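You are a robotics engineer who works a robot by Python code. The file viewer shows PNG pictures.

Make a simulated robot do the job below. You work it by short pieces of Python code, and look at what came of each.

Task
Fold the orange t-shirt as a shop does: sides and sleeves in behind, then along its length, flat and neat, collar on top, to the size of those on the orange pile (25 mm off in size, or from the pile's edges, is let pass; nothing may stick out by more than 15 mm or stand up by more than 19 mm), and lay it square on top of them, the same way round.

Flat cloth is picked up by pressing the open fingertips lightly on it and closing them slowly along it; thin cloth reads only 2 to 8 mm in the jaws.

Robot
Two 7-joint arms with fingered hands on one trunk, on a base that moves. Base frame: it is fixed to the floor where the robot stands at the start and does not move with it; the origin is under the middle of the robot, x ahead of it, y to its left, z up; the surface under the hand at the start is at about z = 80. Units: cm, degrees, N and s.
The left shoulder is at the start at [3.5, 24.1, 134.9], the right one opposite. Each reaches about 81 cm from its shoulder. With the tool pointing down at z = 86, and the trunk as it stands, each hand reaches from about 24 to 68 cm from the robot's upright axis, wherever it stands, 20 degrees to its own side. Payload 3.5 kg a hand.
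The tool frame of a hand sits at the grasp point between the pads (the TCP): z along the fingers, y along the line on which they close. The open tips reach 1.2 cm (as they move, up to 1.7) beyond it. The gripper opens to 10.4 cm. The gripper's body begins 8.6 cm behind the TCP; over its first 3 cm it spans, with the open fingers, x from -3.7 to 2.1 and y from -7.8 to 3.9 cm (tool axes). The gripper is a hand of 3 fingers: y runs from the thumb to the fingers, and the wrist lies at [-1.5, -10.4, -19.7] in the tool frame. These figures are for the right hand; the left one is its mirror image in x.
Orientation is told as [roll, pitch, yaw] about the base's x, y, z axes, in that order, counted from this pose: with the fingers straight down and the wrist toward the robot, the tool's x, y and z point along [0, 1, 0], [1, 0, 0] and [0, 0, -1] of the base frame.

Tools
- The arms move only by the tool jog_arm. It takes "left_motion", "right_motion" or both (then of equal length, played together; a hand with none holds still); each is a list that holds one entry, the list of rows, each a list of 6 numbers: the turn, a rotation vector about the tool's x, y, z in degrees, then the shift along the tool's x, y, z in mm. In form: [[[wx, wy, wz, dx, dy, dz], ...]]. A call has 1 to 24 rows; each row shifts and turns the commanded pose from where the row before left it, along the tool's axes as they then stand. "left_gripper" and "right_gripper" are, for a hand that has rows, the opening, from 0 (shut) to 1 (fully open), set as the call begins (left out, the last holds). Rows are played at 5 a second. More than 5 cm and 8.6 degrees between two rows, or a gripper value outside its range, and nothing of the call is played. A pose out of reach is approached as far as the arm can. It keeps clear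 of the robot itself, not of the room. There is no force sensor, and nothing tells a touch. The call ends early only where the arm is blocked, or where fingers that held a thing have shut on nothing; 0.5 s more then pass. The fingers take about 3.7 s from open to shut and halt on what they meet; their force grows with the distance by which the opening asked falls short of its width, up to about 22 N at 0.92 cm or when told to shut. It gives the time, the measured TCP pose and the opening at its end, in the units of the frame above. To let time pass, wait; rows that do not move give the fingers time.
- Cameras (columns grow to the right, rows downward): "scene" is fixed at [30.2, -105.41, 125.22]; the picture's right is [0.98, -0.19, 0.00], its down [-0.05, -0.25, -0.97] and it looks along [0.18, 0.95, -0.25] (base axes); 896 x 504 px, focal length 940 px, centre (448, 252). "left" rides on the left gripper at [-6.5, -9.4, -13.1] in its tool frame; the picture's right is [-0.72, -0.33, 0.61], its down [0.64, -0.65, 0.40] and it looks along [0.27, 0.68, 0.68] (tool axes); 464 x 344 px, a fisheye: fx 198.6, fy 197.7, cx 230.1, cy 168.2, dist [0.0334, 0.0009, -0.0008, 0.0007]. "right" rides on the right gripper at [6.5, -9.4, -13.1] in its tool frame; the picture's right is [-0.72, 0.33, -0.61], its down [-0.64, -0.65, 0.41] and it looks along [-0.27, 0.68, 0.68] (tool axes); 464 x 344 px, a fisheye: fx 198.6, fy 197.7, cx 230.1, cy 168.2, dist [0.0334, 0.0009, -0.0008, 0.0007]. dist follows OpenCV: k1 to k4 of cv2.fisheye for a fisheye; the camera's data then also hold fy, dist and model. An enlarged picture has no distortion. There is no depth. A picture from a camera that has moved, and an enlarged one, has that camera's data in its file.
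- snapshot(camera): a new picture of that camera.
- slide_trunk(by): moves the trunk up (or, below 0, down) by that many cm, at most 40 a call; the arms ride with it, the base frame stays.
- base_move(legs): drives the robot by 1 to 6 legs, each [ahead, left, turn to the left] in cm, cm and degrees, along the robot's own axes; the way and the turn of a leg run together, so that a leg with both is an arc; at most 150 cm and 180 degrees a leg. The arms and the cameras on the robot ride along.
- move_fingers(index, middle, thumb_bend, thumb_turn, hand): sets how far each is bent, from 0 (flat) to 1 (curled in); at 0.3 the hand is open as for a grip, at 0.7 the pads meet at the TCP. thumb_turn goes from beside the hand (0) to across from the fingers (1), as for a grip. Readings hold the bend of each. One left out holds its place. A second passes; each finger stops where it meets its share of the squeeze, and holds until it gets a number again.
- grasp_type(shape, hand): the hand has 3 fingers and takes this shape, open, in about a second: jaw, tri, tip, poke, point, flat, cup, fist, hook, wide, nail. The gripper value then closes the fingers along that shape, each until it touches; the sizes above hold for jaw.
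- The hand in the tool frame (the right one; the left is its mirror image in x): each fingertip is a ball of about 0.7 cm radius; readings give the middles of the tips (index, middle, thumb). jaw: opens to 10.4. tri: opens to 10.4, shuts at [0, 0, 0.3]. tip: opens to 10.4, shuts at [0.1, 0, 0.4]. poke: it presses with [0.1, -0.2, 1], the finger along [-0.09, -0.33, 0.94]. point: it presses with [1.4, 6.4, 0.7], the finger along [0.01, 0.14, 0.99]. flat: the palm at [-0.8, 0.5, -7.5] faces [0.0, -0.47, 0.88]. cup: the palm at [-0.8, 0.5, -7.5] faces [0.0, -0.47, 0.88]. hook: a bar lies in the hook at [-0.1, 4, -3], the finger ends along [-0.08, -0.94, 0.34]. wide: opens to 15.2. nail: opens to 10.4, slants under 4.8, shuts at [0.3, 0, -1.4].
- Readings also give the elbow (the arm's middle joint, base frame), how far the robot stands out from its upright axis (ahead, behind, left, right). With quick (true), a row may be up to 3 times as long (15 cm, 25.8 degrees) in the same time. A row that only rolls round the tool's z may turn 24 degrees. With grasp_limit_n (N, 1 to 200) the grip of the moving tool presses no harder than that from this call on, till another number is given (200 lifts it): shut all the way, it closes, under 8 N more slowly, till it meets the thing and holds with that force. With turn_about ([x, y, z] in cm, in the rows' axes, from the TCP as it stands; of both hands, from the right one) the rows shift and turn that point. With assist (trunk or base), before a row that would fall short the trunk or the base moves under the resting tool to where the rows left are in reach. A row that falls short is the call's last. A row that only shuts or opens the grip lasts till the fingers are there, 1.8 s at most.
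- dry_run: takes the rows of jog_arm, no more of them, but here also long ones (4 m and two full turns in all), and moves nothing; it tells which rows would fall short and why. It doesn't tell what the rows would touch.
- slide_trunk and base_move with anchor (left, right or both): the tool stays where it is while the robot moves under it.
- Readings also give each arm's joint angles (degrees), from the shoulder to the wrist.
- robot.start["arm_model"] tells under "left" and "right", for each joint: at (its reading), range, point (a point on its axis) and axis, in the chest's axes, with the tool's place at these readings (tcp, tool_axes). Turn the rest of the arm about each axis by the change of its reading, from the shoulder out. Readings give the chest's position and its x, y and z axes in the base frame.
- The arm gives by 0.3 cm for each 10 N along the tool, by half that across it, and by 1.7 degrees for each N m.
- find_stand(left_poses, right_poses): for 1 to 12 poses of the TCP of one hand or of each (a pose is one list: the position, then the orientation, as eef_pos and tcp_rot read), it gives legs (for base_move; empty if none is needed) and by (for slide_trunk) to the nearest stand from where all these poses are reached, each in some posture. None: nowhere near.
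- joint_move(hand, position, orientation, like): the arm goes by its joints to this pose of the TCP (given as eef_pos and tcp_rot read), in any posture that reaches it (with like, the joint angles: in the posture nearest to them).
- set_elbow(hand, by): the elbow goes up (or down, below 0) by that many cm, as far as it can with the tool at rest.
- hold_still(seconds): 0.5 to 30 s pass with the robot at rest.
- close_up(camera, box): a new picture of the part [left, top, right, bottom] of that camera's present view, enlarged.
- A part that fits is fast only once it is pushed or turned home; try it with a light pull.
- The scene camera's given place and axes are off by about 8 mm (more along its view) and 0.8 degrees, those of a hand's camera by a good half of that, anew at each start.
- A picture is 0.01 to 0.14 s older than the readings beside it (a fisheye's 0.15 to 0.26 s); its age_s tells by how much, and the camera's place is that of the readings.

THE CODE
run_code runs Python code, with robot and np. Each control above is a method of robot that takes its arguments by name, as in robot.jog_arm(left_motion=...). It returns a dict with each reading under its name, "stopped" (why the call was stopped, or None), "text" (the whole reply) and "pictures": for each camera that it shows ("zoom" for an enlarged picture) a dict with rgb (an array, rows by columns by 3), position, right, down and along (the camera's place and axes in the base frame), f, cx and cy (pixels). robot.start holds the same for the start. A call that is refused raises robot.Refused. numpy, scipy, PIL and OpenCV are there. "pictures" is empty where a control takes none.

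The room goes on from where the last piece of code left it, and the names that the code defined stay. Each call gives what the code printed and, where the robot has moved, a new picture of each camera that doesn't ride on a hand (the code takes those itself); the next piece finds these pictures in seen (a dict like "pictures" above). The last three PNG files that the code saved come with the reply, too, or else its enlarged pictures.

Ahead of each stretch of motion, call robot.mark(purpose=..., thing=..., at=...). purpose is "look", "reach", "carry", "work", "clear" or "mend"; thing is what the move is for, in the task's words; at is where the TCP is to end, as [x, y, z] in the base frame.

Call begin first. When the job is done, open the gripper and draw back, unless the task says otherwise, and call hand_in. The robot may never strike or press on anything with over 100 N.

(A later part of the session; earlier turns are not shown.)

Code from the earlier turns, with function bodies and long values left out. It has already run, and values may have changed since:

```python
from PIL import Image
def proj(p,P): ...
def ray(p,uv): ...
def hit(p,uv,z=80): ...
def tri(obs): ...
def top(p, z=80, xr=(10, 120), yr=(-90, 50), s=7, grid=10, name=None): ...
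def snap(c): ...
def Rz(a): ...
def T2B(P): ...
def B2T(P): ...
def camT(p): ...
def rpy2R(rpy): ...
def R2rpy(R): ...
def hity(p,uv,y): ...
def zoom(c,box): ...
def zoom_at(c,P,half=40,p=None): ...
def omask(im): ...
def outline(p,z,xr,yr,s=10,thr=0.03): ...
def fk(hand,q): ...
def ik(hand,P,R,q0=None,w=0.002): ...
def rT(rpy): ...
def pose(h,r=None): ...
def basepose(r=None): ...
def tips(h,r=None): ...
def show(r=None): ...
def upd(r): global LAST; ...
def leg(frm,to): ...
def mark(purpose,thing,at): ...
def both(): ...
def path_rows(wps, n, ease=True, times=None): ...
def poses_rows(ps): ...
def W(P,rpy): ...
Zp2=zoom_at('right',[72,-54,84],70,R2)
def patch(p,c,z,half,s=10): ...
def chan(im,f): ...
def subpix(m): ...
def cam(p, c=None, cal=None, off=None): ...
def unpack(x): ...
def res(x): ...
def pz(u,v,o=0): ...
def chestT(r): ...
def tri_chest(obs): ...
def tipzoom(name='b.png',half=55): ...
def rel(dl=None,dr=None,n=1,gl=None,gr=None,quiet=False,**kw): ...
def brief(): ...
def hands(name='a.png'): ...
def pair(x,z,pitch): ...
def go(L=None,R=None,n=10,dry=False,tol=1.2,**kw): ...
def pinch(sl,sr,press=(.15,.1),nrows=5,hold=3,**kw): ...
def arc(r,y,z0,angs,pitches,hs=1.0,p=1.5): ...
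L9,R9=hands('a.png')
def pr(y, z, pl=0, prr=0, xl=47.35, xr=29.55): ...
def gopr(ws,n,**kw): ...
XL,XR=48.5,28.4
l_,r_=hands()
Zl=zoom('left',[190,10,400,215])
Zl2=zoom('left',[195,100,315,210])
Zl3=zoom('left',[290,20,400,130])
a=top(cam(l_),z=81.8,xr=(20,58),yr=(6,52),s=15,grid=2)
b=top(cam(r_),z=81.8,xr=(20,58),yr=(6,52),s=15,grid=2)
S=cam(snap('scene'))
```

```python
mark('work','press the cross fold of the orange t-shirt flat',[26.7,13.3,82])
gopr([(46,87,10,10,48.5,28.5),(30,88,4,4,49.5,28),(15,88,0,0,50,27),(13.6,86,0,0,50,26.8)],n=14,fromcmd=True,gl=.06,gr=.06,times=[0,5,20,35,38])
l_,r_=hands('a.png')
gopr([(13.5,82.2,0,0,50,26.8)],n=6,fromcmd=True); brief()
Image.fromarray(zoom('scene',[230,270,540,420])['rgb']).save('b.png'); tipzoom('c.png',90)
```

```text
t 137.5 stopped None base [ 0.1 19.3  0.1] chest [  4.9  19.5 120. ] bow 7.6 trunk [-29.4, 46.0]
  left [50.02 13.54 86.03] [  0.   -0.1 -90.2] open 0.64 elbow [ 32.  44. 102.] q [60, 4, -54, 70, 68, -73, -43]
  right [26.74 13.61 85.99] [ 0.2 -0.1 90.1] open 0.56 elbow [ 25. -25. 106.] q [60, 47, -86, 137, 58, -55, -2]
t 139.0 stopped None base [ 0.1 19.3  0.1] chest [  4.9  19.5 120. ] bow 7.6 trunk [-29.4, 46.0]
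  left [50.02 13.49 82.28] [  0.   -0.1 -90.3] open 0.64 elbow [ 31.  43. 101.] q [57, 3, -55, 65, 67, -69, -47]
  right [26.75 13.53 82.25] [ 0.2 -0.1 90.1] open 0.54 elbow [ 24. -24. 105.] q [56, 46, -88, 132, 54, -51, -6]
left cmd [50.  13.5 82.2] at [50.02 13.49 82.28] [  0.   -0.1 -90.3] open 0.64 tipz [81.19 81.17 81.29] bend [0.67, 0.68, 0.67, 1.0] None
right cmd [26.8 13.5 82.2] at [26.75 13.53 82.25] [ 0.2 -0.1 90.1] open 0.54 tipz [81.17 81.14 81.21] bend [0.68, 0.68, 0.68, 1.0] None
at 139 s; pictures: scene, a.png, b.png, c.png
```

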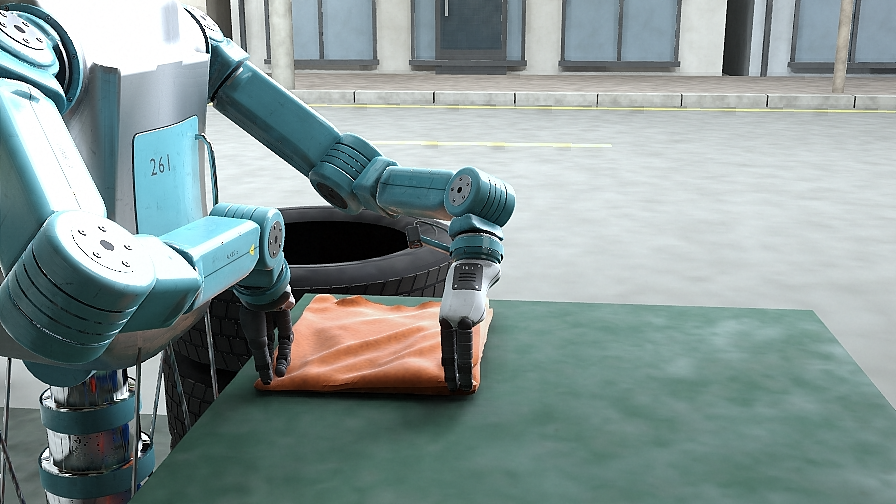

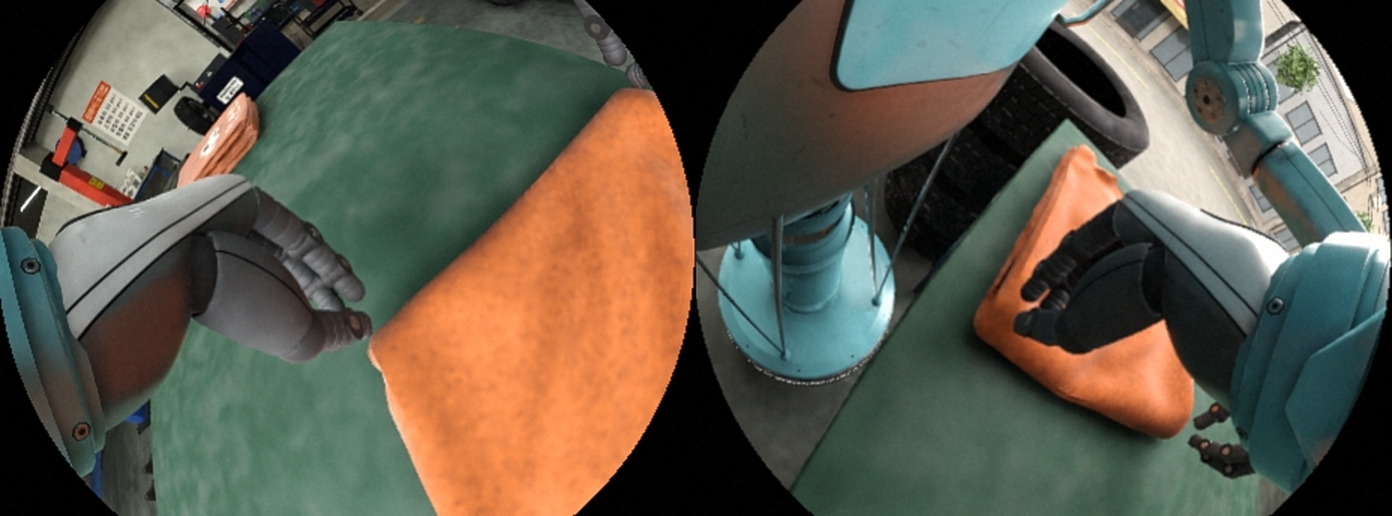

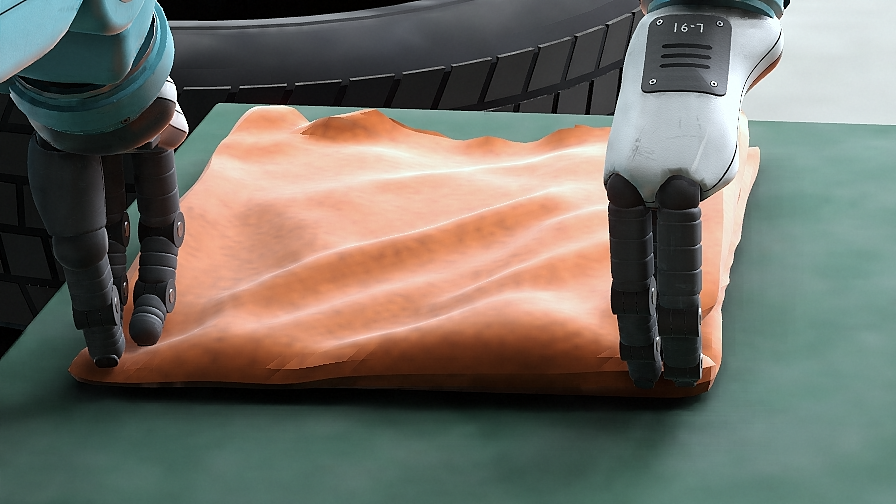

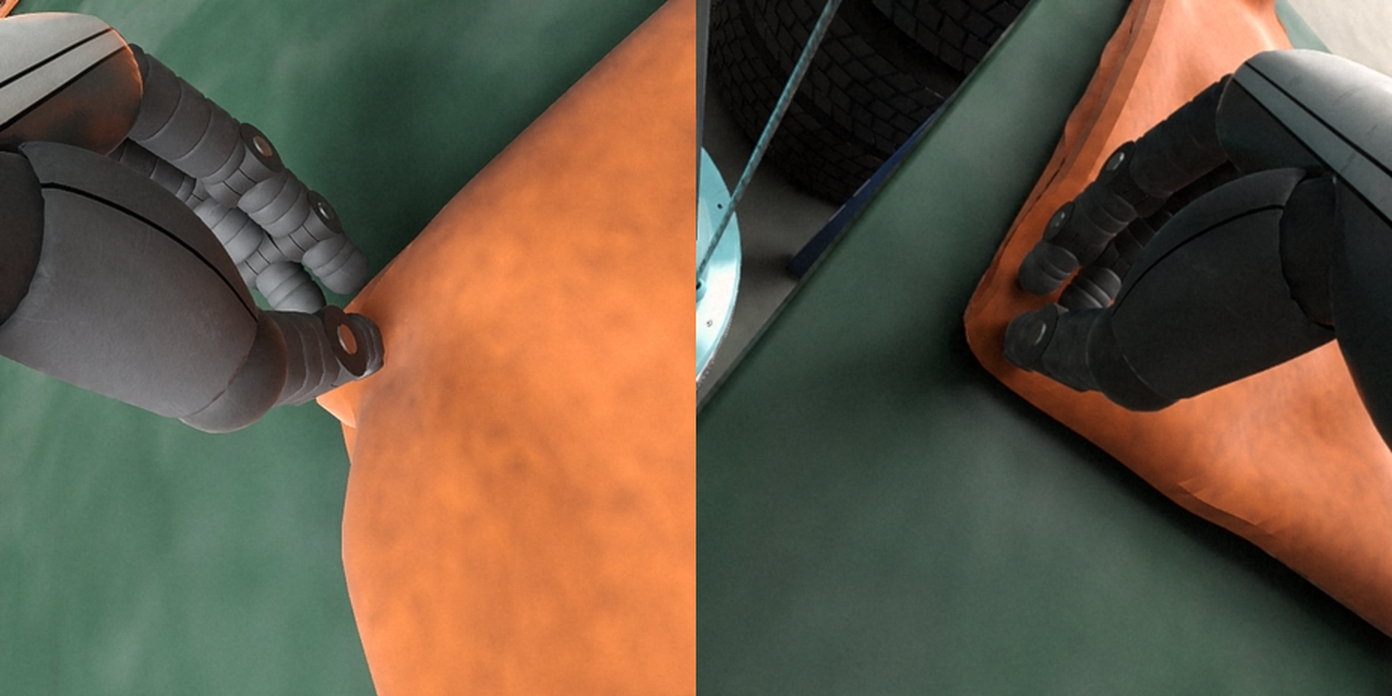

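```python
rel([0,0,-.6],[0,0,-.6],n=3)
gopr([(14.5,85.5,0,0,49.5,27.2),(16,86.5,0,0,48.5,28)],n=5,fromcmd=True)
l_,r_=hands('a.png')
Image.fromarray(zoom('scene',[230,270,540,420])['rgb']).save('b.png')
a=top(cam(l_),z=81.8,xr=(20,58),yr=(6,52),s=15,grid=2); b=top(cam(r_),z=81.5,xr=(20,58),yr=(6,52),s=15,grid=2)
Image.fromarray(np.hstack([a,b])).save('c.png')
```

```text
left cmd [50.  13.5 81.6] at [50.01 13.52 81.83] [  0.1  -0.1 -90.3] open 0.66 tipz [80.74 80.72 80.84] bend [0.67, 0.68, 0.67, 1.0] None
right cmd [26.8 13.5 81.6] at [26.74 13.58 81.94] [ 0.1 -0.3 90.1] open 0.72 tipz [80.87 80.92 80.89] bend [0.68, 0.69, 0.67, 1.0] None
t 141.7 stopped None base [ 0.1 19.3  0.1] chest [  4.9  19.5 120. ] bow 7.6 trunk [-29.4, 46.0]
  left [48.52 15.95 86.52] [  0.   -0.1 -90.2] open 0.7 elbow [ 31.  47. 102.] q [58, 10, -55, 79, 69, -74, -40]
  right [28.02 15.99 86.49] [ 0.3  0.  90. ] open 0.58 elbow [ 27. -22. 106.] q [62, 41, -84, 133, 58, -58, -1]
at 142 s; pictures: scene, a.png, b.png, c.png
```

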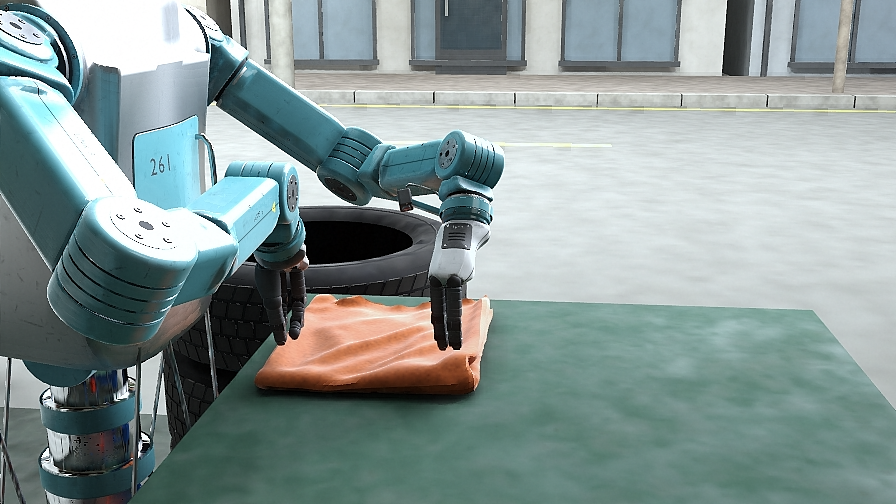

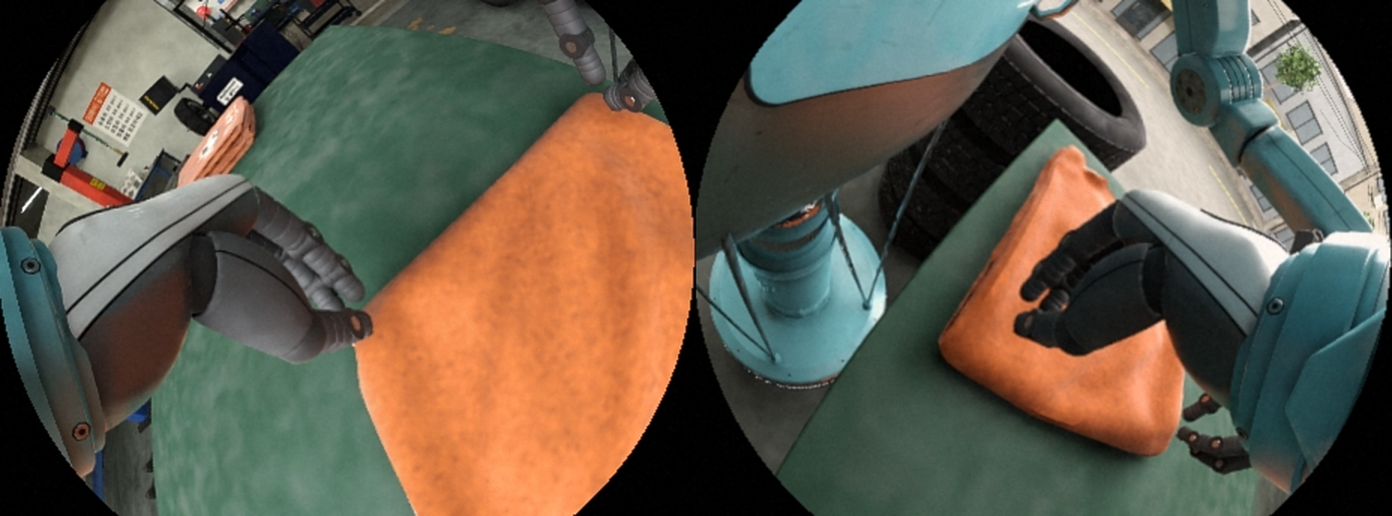

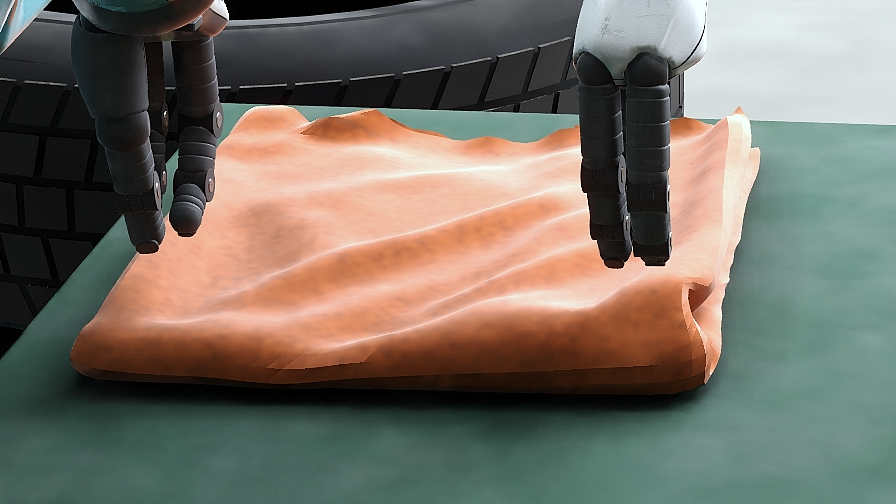

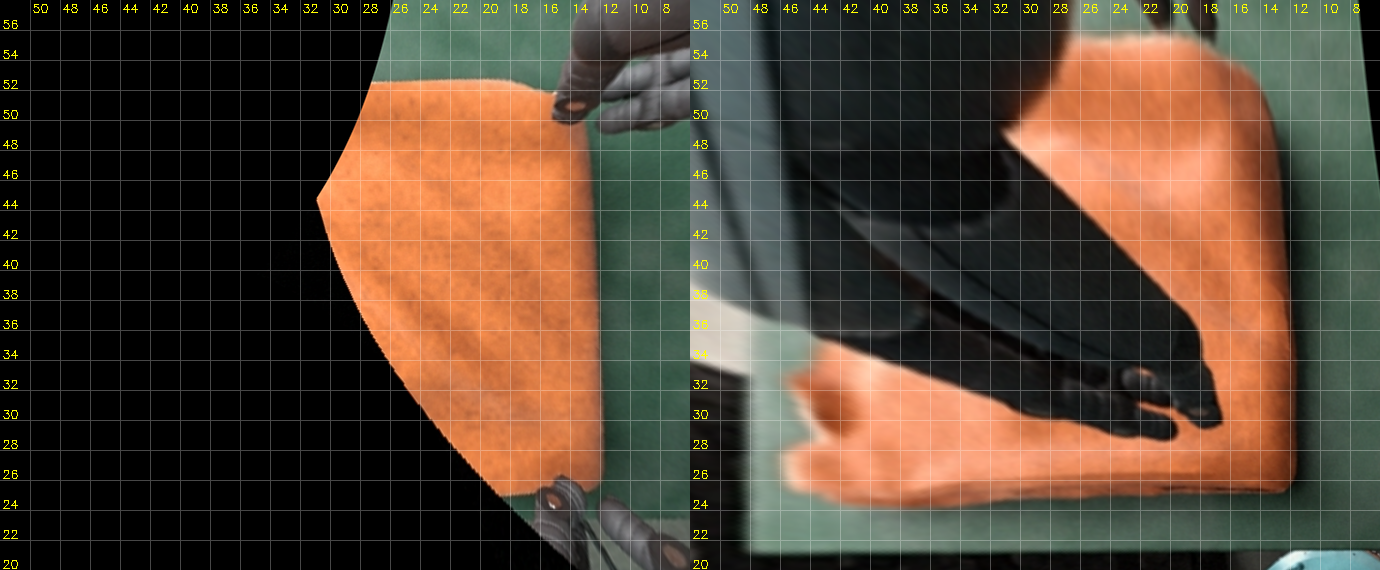

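```python
XL,XR=48.7,27.7
mark('reach','folded orange t-shirt at its collar end',[XR,38.8,81.8])
gopr([(27,87,0,0,XL,XR),(38.2,85.5,0,0,XL,XR),(38.8,82.1,0,0,XL,XR)],n=13,fromcmd=True,gl=.54,gr=.54,times=[0,11,22,27]); brief()
rel([0,0,-.45],[0,0,-.4],n=2)
tipzoom('c.png',70); hands();
```

```text
t 144.7 stopped None base [ 0.1 19.3  0.1] chest [  4.9  19.5 120. ] bow 7.6 trunk [-29.4, 46.0]
  left [48.71 38.72 82.15] [  0.   -0.2 -90.3] open 5.48 elbow [ 25.  60. 102.] q [47, 37, -43, 83, 84, -78, -65]
  right [27.59 38.83 82.16] [ 0.3 -0.1 90.1] open 5.46 elbow [ 30.   0. 101.] q [59, -4, -90, 95, 47, -59, 8]
left cmd [48.7 38.8 82.1] at [48.71 38.72 82.15] [  0.   -0.2 -90.3] open 5.48 tipz [81.15 81.07 81.19] bend [0.49, 0.49, 0.5, 1.0] None
right cmd [27.7 38.8 82.1] at [27.59 38.83 82.16] [ 0.3 -0.1 90.1] open 5.46 tipz [81.06 81.02 81.18] bend [0.49, 0.48, 0.49, 1.0] None
left cmd [48.7  38.8  81.65] at [48.72 38.73 81.89] [  0.1  -0.4 -90.2] open 5.54 tipz [80.9  80.83 80.91] bend [0.49, 0.48, 0.49, 1.0] None
right cmd [27.7 38.8 81.7] at [27.63 38.87 81.98] [ 0.2 -0.2 90.1] open 5.6 tipz [80.88 80.85 81.  ] bend [0.48, 0.49, 0.49, 1.0] None
at 146 s; pictures: scene, c.png, a.png
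```

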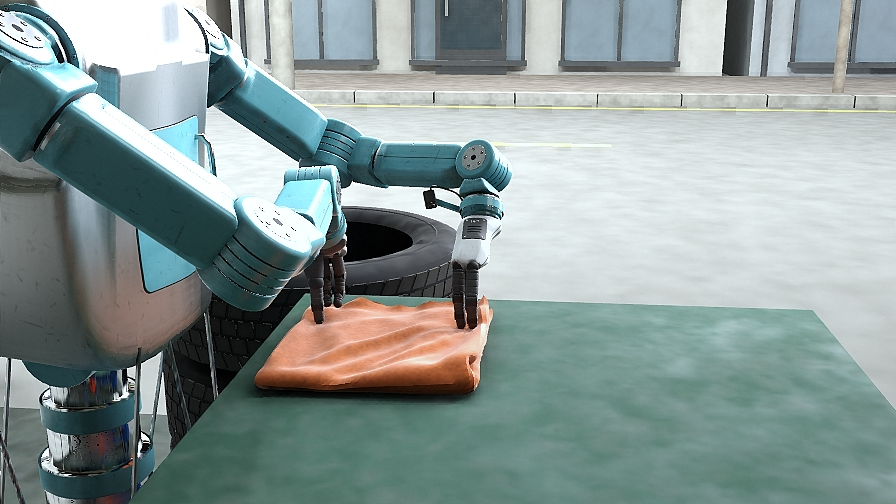

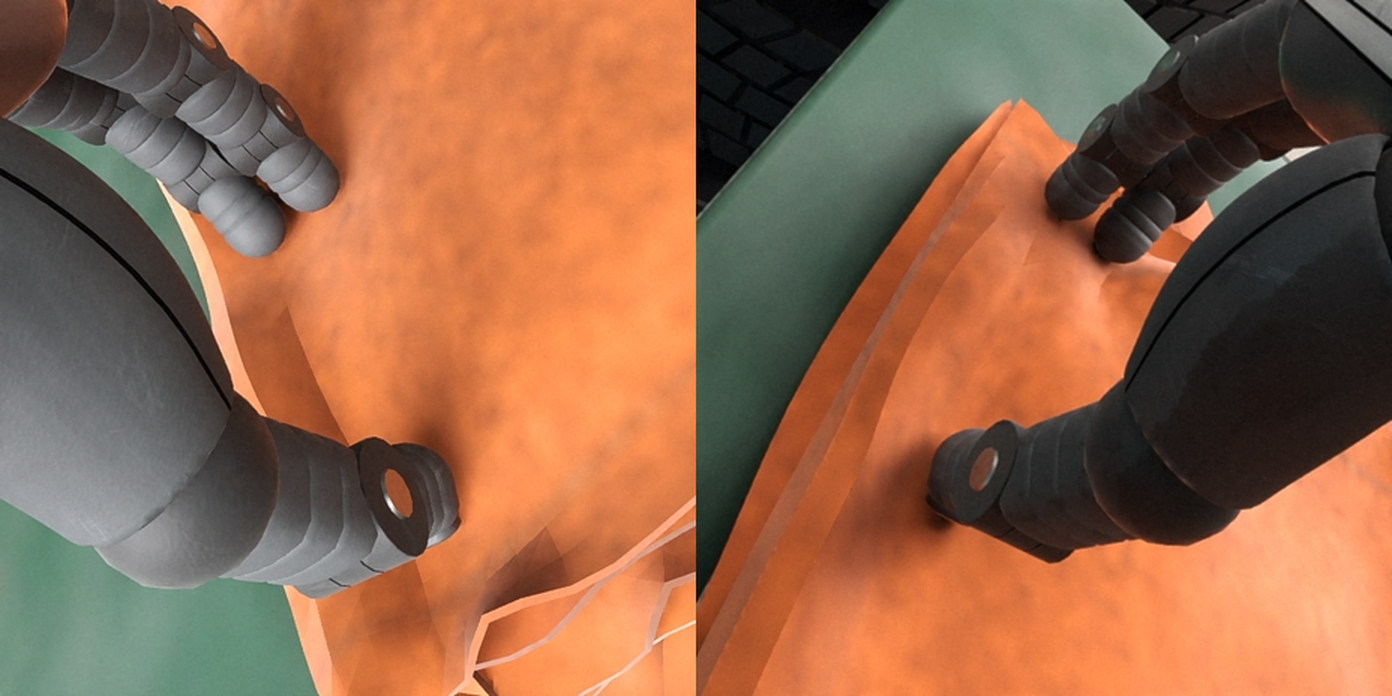

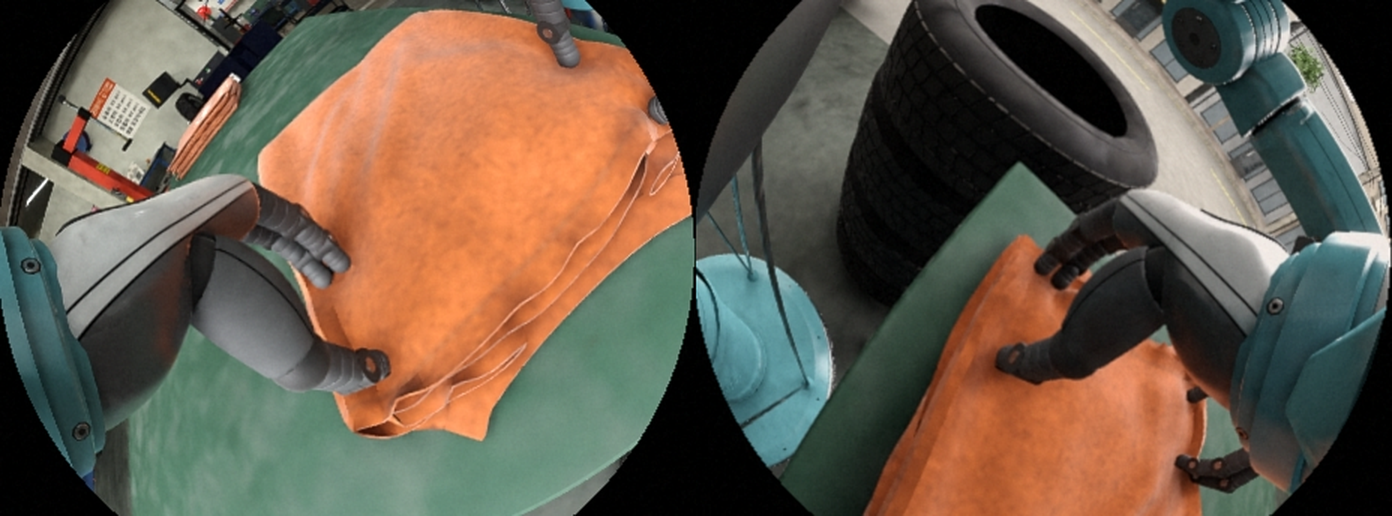

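```python
mark('work','pinch the folded orange t-shirt at its collar end',[XR,36.3,81.7])
gopr([(38.55,81.62,-.3,0,XL,XR),(36.3,81.62,-1,-1,XL,XR),(36.3,81.62,-1,-1,XL,XR)],n=14,fromcmd=True,gl=0,gr=0,ease=False,times=[0,1,9.5,14]); brief()
tipzoom('c.png',70)
mark('carry','folded orange t-shirt to the orange pile',[84,-64,88])
gopr([(35.5,85,-1,0,XL,XR),(32.5,92,0,0,XL+.1,XR-.1)],n=7,fromcmd=True)
hands(); Image.fromarray(zoom('scene',[230,210,540,410])['rgb']).save('b.png')
```

```text
t 148.9 stopped None base [ 0.1 19.3  0.1] chest [  4.9  19.5 119.9] bow 7.6 trunk [-29.4, 46.0]
  left [48.78 36.29 81.89] [  0.2  -1.  -89.9] open 0.0 elbow [ 25.  59. 101.] q [47, 35, -44, 83, 83, -76, -63]
  right [27.68 36.48 82.04] [-0.1  0.4 89.9] open 0.76 elbow [ 31.  -2. 101.] q [60, 0, -91, 99, 47, -59, 9]
left cmd [48.7  36.3  81.62] at [48.78 36.29 81.89] [  0.2  -1.  -89.9] open 0.0 tipz [80.82 81.01 80.85] bend [0.71, 0.72, 0.62, 1.0] None
right cmd [27.7  36.3  81.62] at [27.68 36.48 82.04] [-0.1  0.4 89.9] open 0.76 tipz [81.05 81.   81.1 ] bend [0.71, 0.68, 0.64, 1.0] None
Traceback (most recent call last):
  File "code61", line 6, in <module>
    gopr([(35.5,85,-1,0,XL,XR),(32.5,92,0,0,XL+.1,XR-.1)],n=7,fromcmd=True)
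    ~~~~^^^^^^^^^^^^^^^^^^^^^^^^^^^^^^^^^^^^^^^^^^^^^^^^^^^^^^^^^^^^^^^^^^^
  File "code45", line 6, in gopr
    ps=[pr(*w) for w in ws]; return go(L=[p[0] for p in ps],R=[p[1] for p in ps],n=n,**kw)
                                    ~~^^^^^^^^^^^^^^^^^^^^^^^^^^^^^^^^^^^^^^^^^^^^^^^^^^^^
  File "code26", line 11, in go
    if 'every row is in reach' not in d['text']: raise RuntimeError(d['text'])
                                                 ^^^^^^^^^^^^^^^^^^^^^^^^^^^^^
RuntimeError: right hand would fall short: row 5, 6, 7 (row 5: the arm would meet the robot's body; short by 0.7 cm and 0.0 degrees; the last pose is in reach with the trunk moved by 5.0 cm; with assist the robot looks for a place from which the rows are in reach)
left fingertips at the last pose, as now bent (base frame): [[55.9, 15.8, 91.7], [57.3, 15.4, 91.7], [57.1, 17.4, 91.7]]
right fingertips at the last pose, as now bent (base frame): [[35.7, 23.0, 91.7], [37.6, 22.9, 91.7], [36.3, 20.8, 91.8]]
at 149 s; pictures: scene, c.png
```

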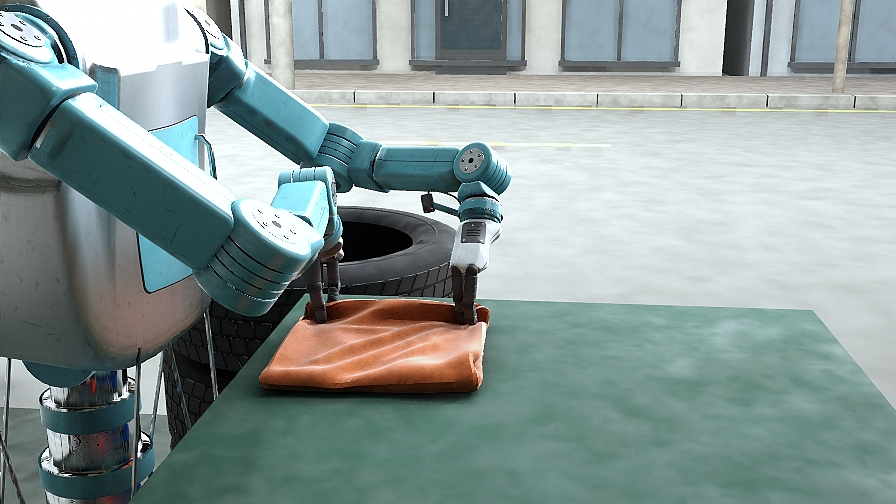

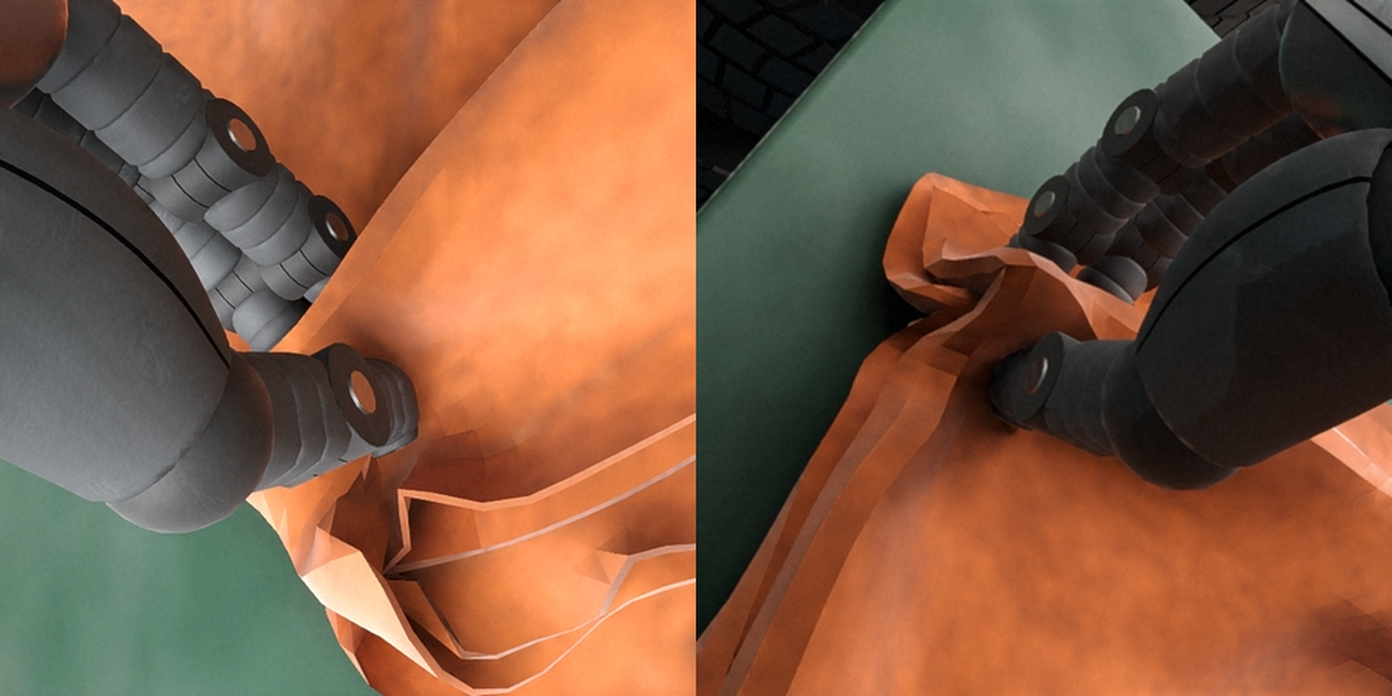

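```python
gopr([(35.8,84,-1,0,XL+.1,XR+.1)],n=3,fromcmd=True)
upd(robot.slide_trunk(by=12)); show()
hands(); Image.fromarray(zoom('scene',[230,190,540,400])['rgb']).save('b.png'); tipzoom('c.png',95)
```

```text
t 152.7 stopped None base [ 0.1 19.3  0.1] chest [  4.9  19.5 119.9] bow 7.6 trunk [-29.4, 46.0]
  left [48.76 35.8  84.03] [  0.1  -1.1 -90. ] open 0.0 elbow [ 25.  59. 102.] q [48, 35, -43, 86, 83, -78, -60]
  right [27.72 35.83 84.02] [ 0.   0.  89.8] open 0.46 elbow [ 31.  -2. 102.] q [61, 2, -89, 103, 48, -61, 10]
t 154.7 stopped None base [ 0.1 19.3  0.1] chest [  2.2  19.5 131.9] bow 3.2 trunk [-41.4, 34.0]
  left [48.83 35.76 95.94] [  0.   -1.1 -90.1] open 0.0 elbow [ 24.  56. 113.] q [45, 28, -37, 77, 78, -83, -65]
  right [27.78 35.82 95.91] [ 0.1  0.  89.8] open 0.0 elbow [ 27.  -2. 112.] q [50, 1, -80, 98, 48, -65, -1]
at 156 s; pictures: scene, a.png, b.png, c.png
```

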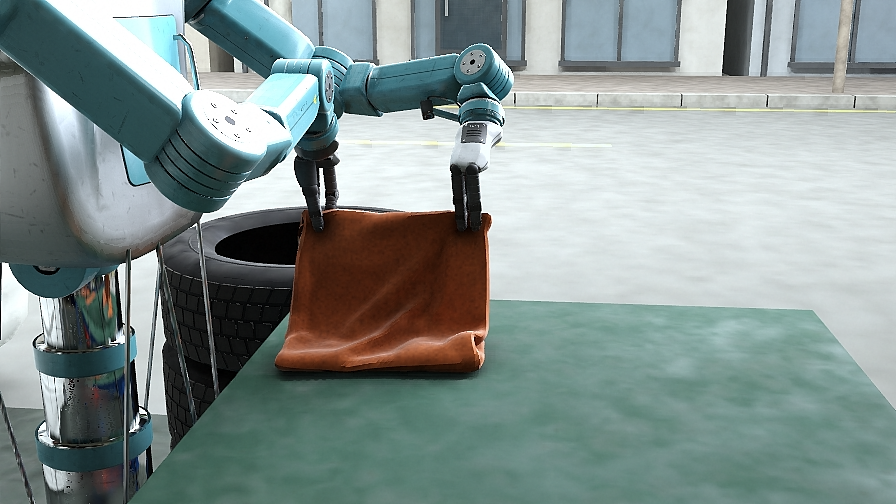

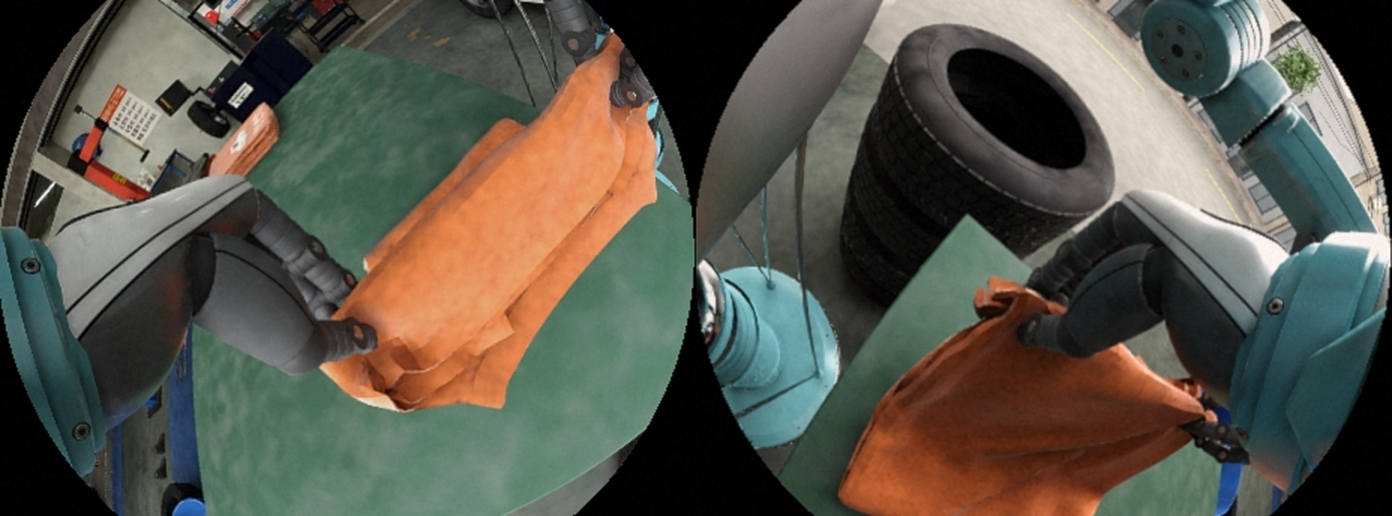

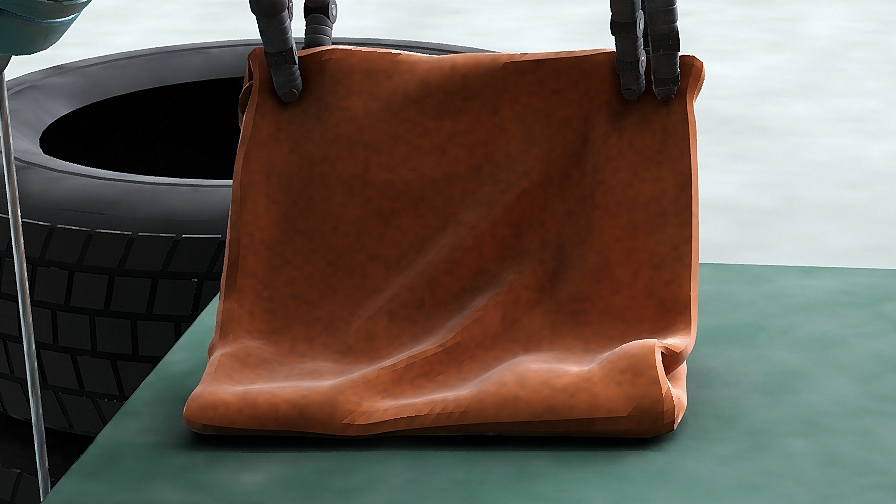

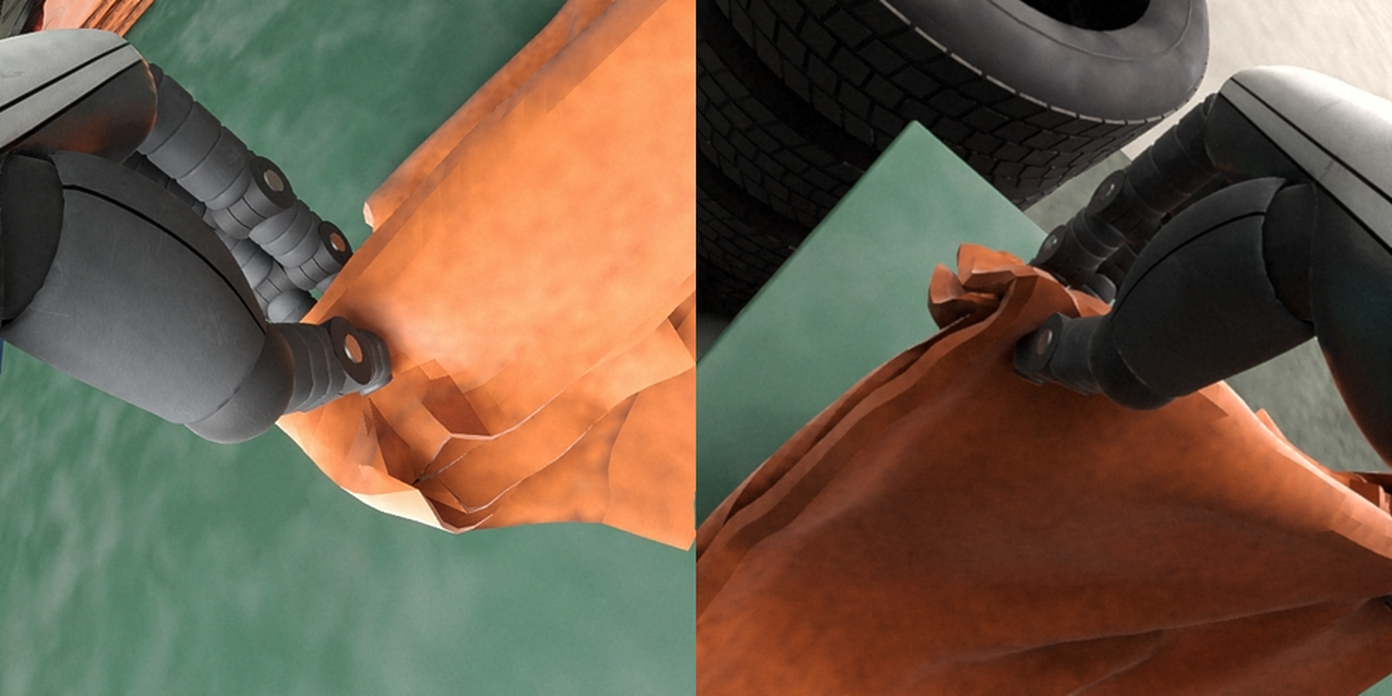

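```python
l_,r_=both()
a=top(cam(l_),z=0,xr=(-120,160),yr=(-220,60),s=2.4,grid=20); b=top(cam(L9),z=0,xr=(-120,160),yr=(-220,60),s=2.4,grid=20)
Image.fromarray(np.hstack([a,b])).save('a.png')
a=top(cam(L9),z=80,xr=(10,105),yr=(-85,-25),s=8,grid=5); b=top(cam(Zp2),z=80,xr=(10,105),yr=(-85,-25),s=8,grid=5)
Image.fromarray(np.hstack([a,b])).save('b.png')
XL,XR=52.5,31.4
d=gopr([(27,104,0,8,XL-2,XR-2),(22,114,0,14,XL,XR)],n=12,dry=True)
```

```text
every row is in reach
left fingertips at the last pose, as now bent (base frame): [[56.2, 4.6, 113.8], [57.9, 4.2, 113.8], [57.3, 6.3, 113.8]]
right fingertips at the last pose, as now bent (base frame): [[36.3, 11.7, 113.7], [38.1, 11.6, 113.8], [36.7, 9.6, 113.5]]
at 156 s; pictures: scene, a.png, b.png
```

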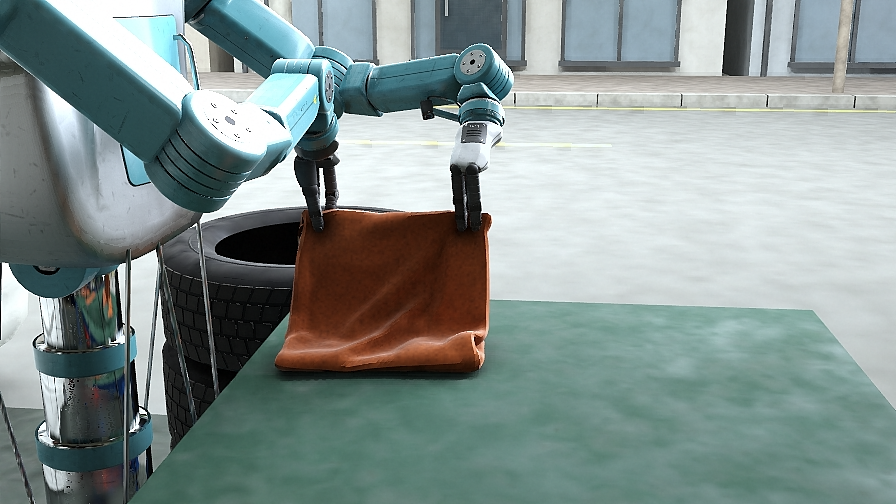

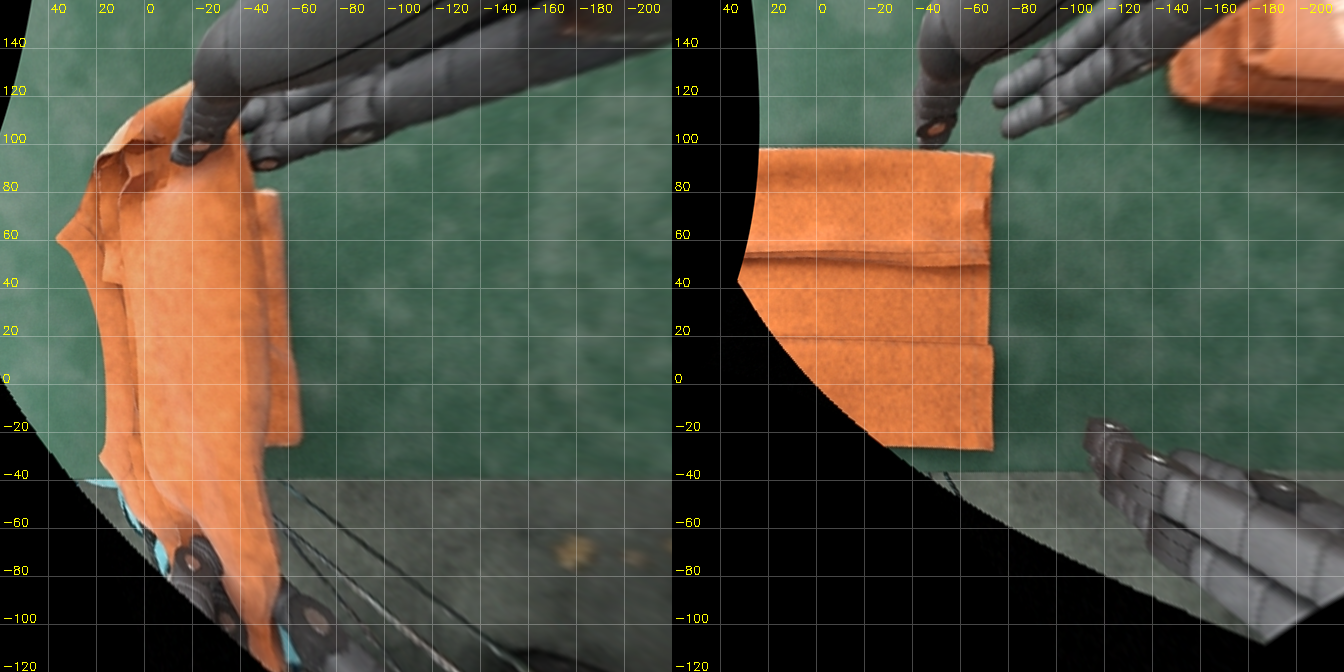

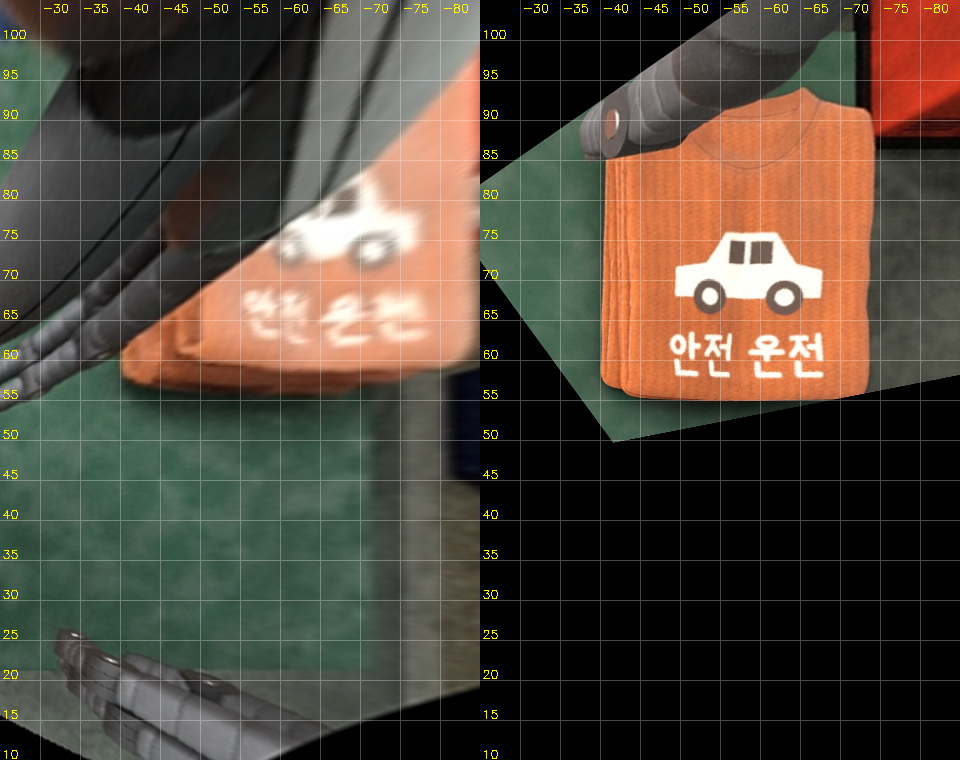

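```python
mark('carry','folded orange t-shirt to the orange pile',[79.5,-64.8,88])
gopr([(27,104,0,8,XL-2,XR-2),(22,114,0,14,XL,XR)],n=13)
Image.fromarray(zoom('scene',[230,60,540,330])['rgb']).save('b.png')
upd(robot.base_move(legs=[leg(basepose(),(-8,-71.7,0))])); show()
hands();
```

```text
t 158.9 stopped None base [ 0.1 19.3  0.1] chest [  2.1  19.5 131.9] bow 3.1 trunk [-41.4, 34.0]
  left [ 52.52  21.99 114.06] [  0.   0. -90.] open 0.0 elbow [ 33.  46. 122.] q [70, 9, -40, 69, 75, -93, -44]
  right [ 31.38  22.   114.1 ] [ -0.1 -14.   90.2] open 0.0 elbow [ 28. -17. 118.] q [60, 30, -56, 127, 79, -68, -5]
t 164.4 stopped None base [ -8.7 -72.1  -0.7] chest [ -6.7 -72.2 132. ] bow 3.1 trunk [-41.4, 34.0]
  left [ 43.71 -70.19 114.03] [  0.    0.  -90.6] open 0.0 elbow [ 24. -46. 122.] q [70, 9, -40, 69, 75, -93, -44]
  right [ 22.59 -69.94 114.09] [  0.  -14.   89.6] open 0.0 elbow [  19. -109.  118.] q [60, 30, -56, 127, 79, -68, -5]
at 165 s; pictures: scene, b.png, a.png
```

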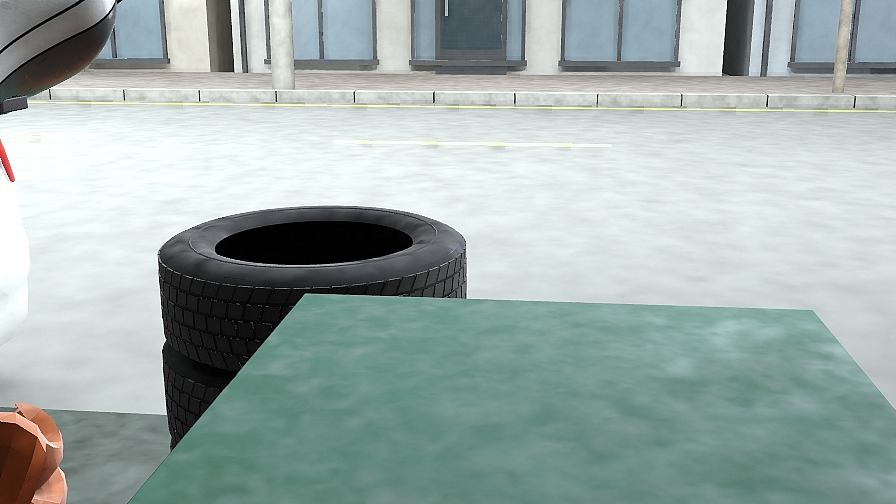

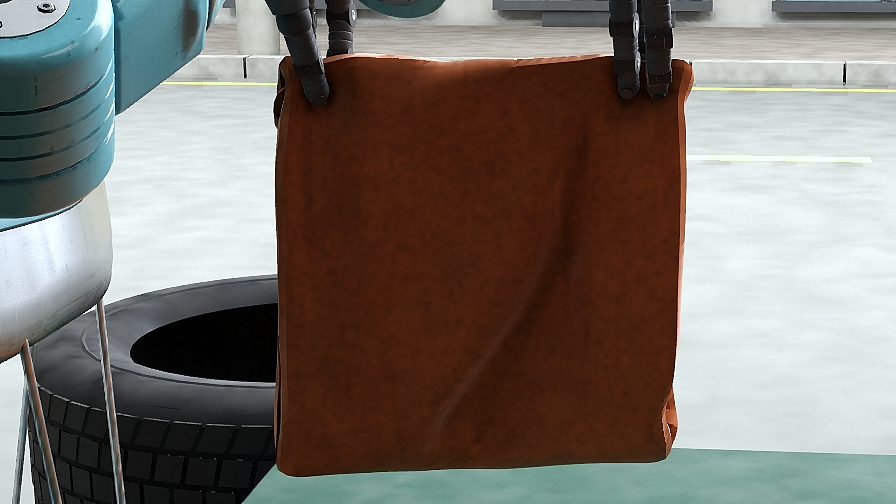

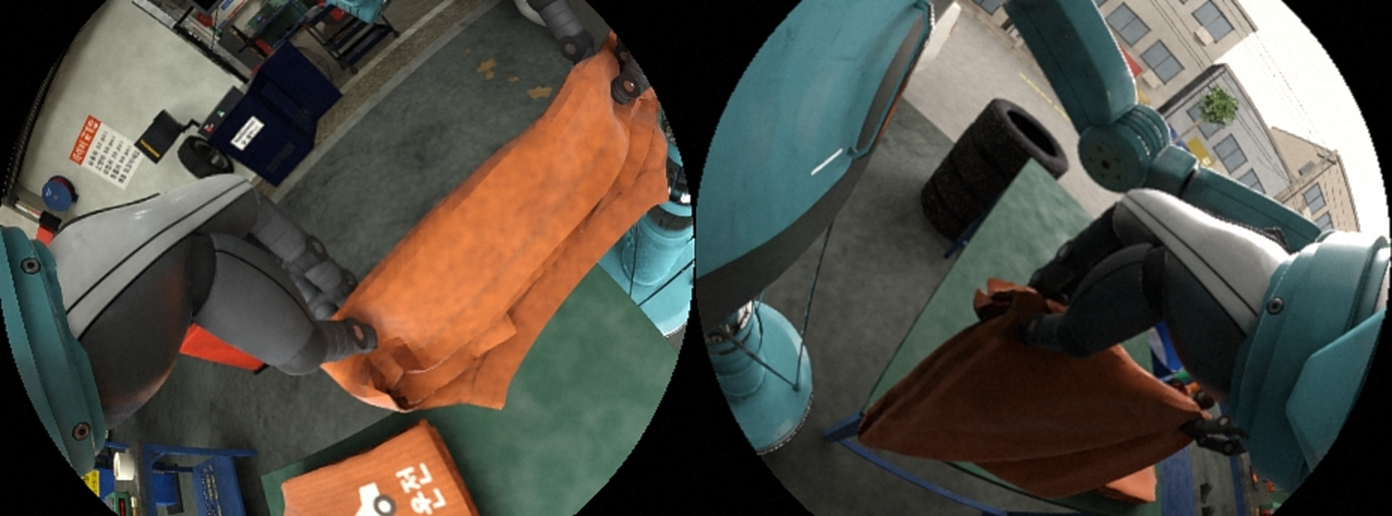

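```python
def robot_frame_pose(h,d):
    bx,by,bh=basepose(); P,R=pose(h); return (P+Rz(np.radians(bh))@np.array(d,float),R)
go(L=[robot_frame_pose('left',[-1,23,1])],R=[robot_frame_pose('right',[-1,23,1])],n=9)
b0=basepose(); b1=(21.1,-101.5,90); b2=(79,-96.3,90)
legs=[leg(b0,b1),leg(b1,b2)]; print(legs)
upd(robot.base_move(legs=legs)); show()
l_,r_=hands()
a=top(cam(l_),z=85,xr=(45,100),yr=(-76,-32),s=12,grid=5); b=top(cam(r_),z=85,xr=(45,100),yr=(-76,-32),s=12,grid=5)
Image.fromarray(np.hstack([a,b])).save('b.png')
```

```text
t 169.0 stopped None base [ -8.7 -72.1  -0.7] chest [ -6.7 -72.2 131.9] bow 3.2 trunk [-41.4, 34.0]
  left [ 43.03 -47.18 115.05] [ -0.1  -0.1 -90.6] open 0.0 elbow [ 20. -32. 123.] q [67, 36, -32, 71, 89, -104, -61]
  right [ 21.9  -46.92 114.97] [  0.  -13.9  89.6] open 0.0 elbow [ 24. -89. 125.] q [78, -9, -77, 92, 68, -55, 8]
[[0.5723090566922806, -46.53960695327967, 90.7], [5.200000000000006, -57.9, 0.0]]
t 176.3 stopped None base [ 79.6 -96.7  90.1] chest [ 79.1 -94.5 131.9] bow 3.2 trunk [-41.3, 34.1]
  left [ 53.74 -45.   114.99] [ 0.  -0.1 -0.2] open 0.0 elbow [ 39. -68. 123.] q [67, 36, -32, 71, 89, -104, -61]
  right [ 53.63 -66.14 115.03] [ -0. -14. 180.] open 0.0 elbow [ 96. -64. 125.] q [78, -9, -76, 92, 68, -55, 8]
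at 176 s; pictures: scene, a.png, b.png
```

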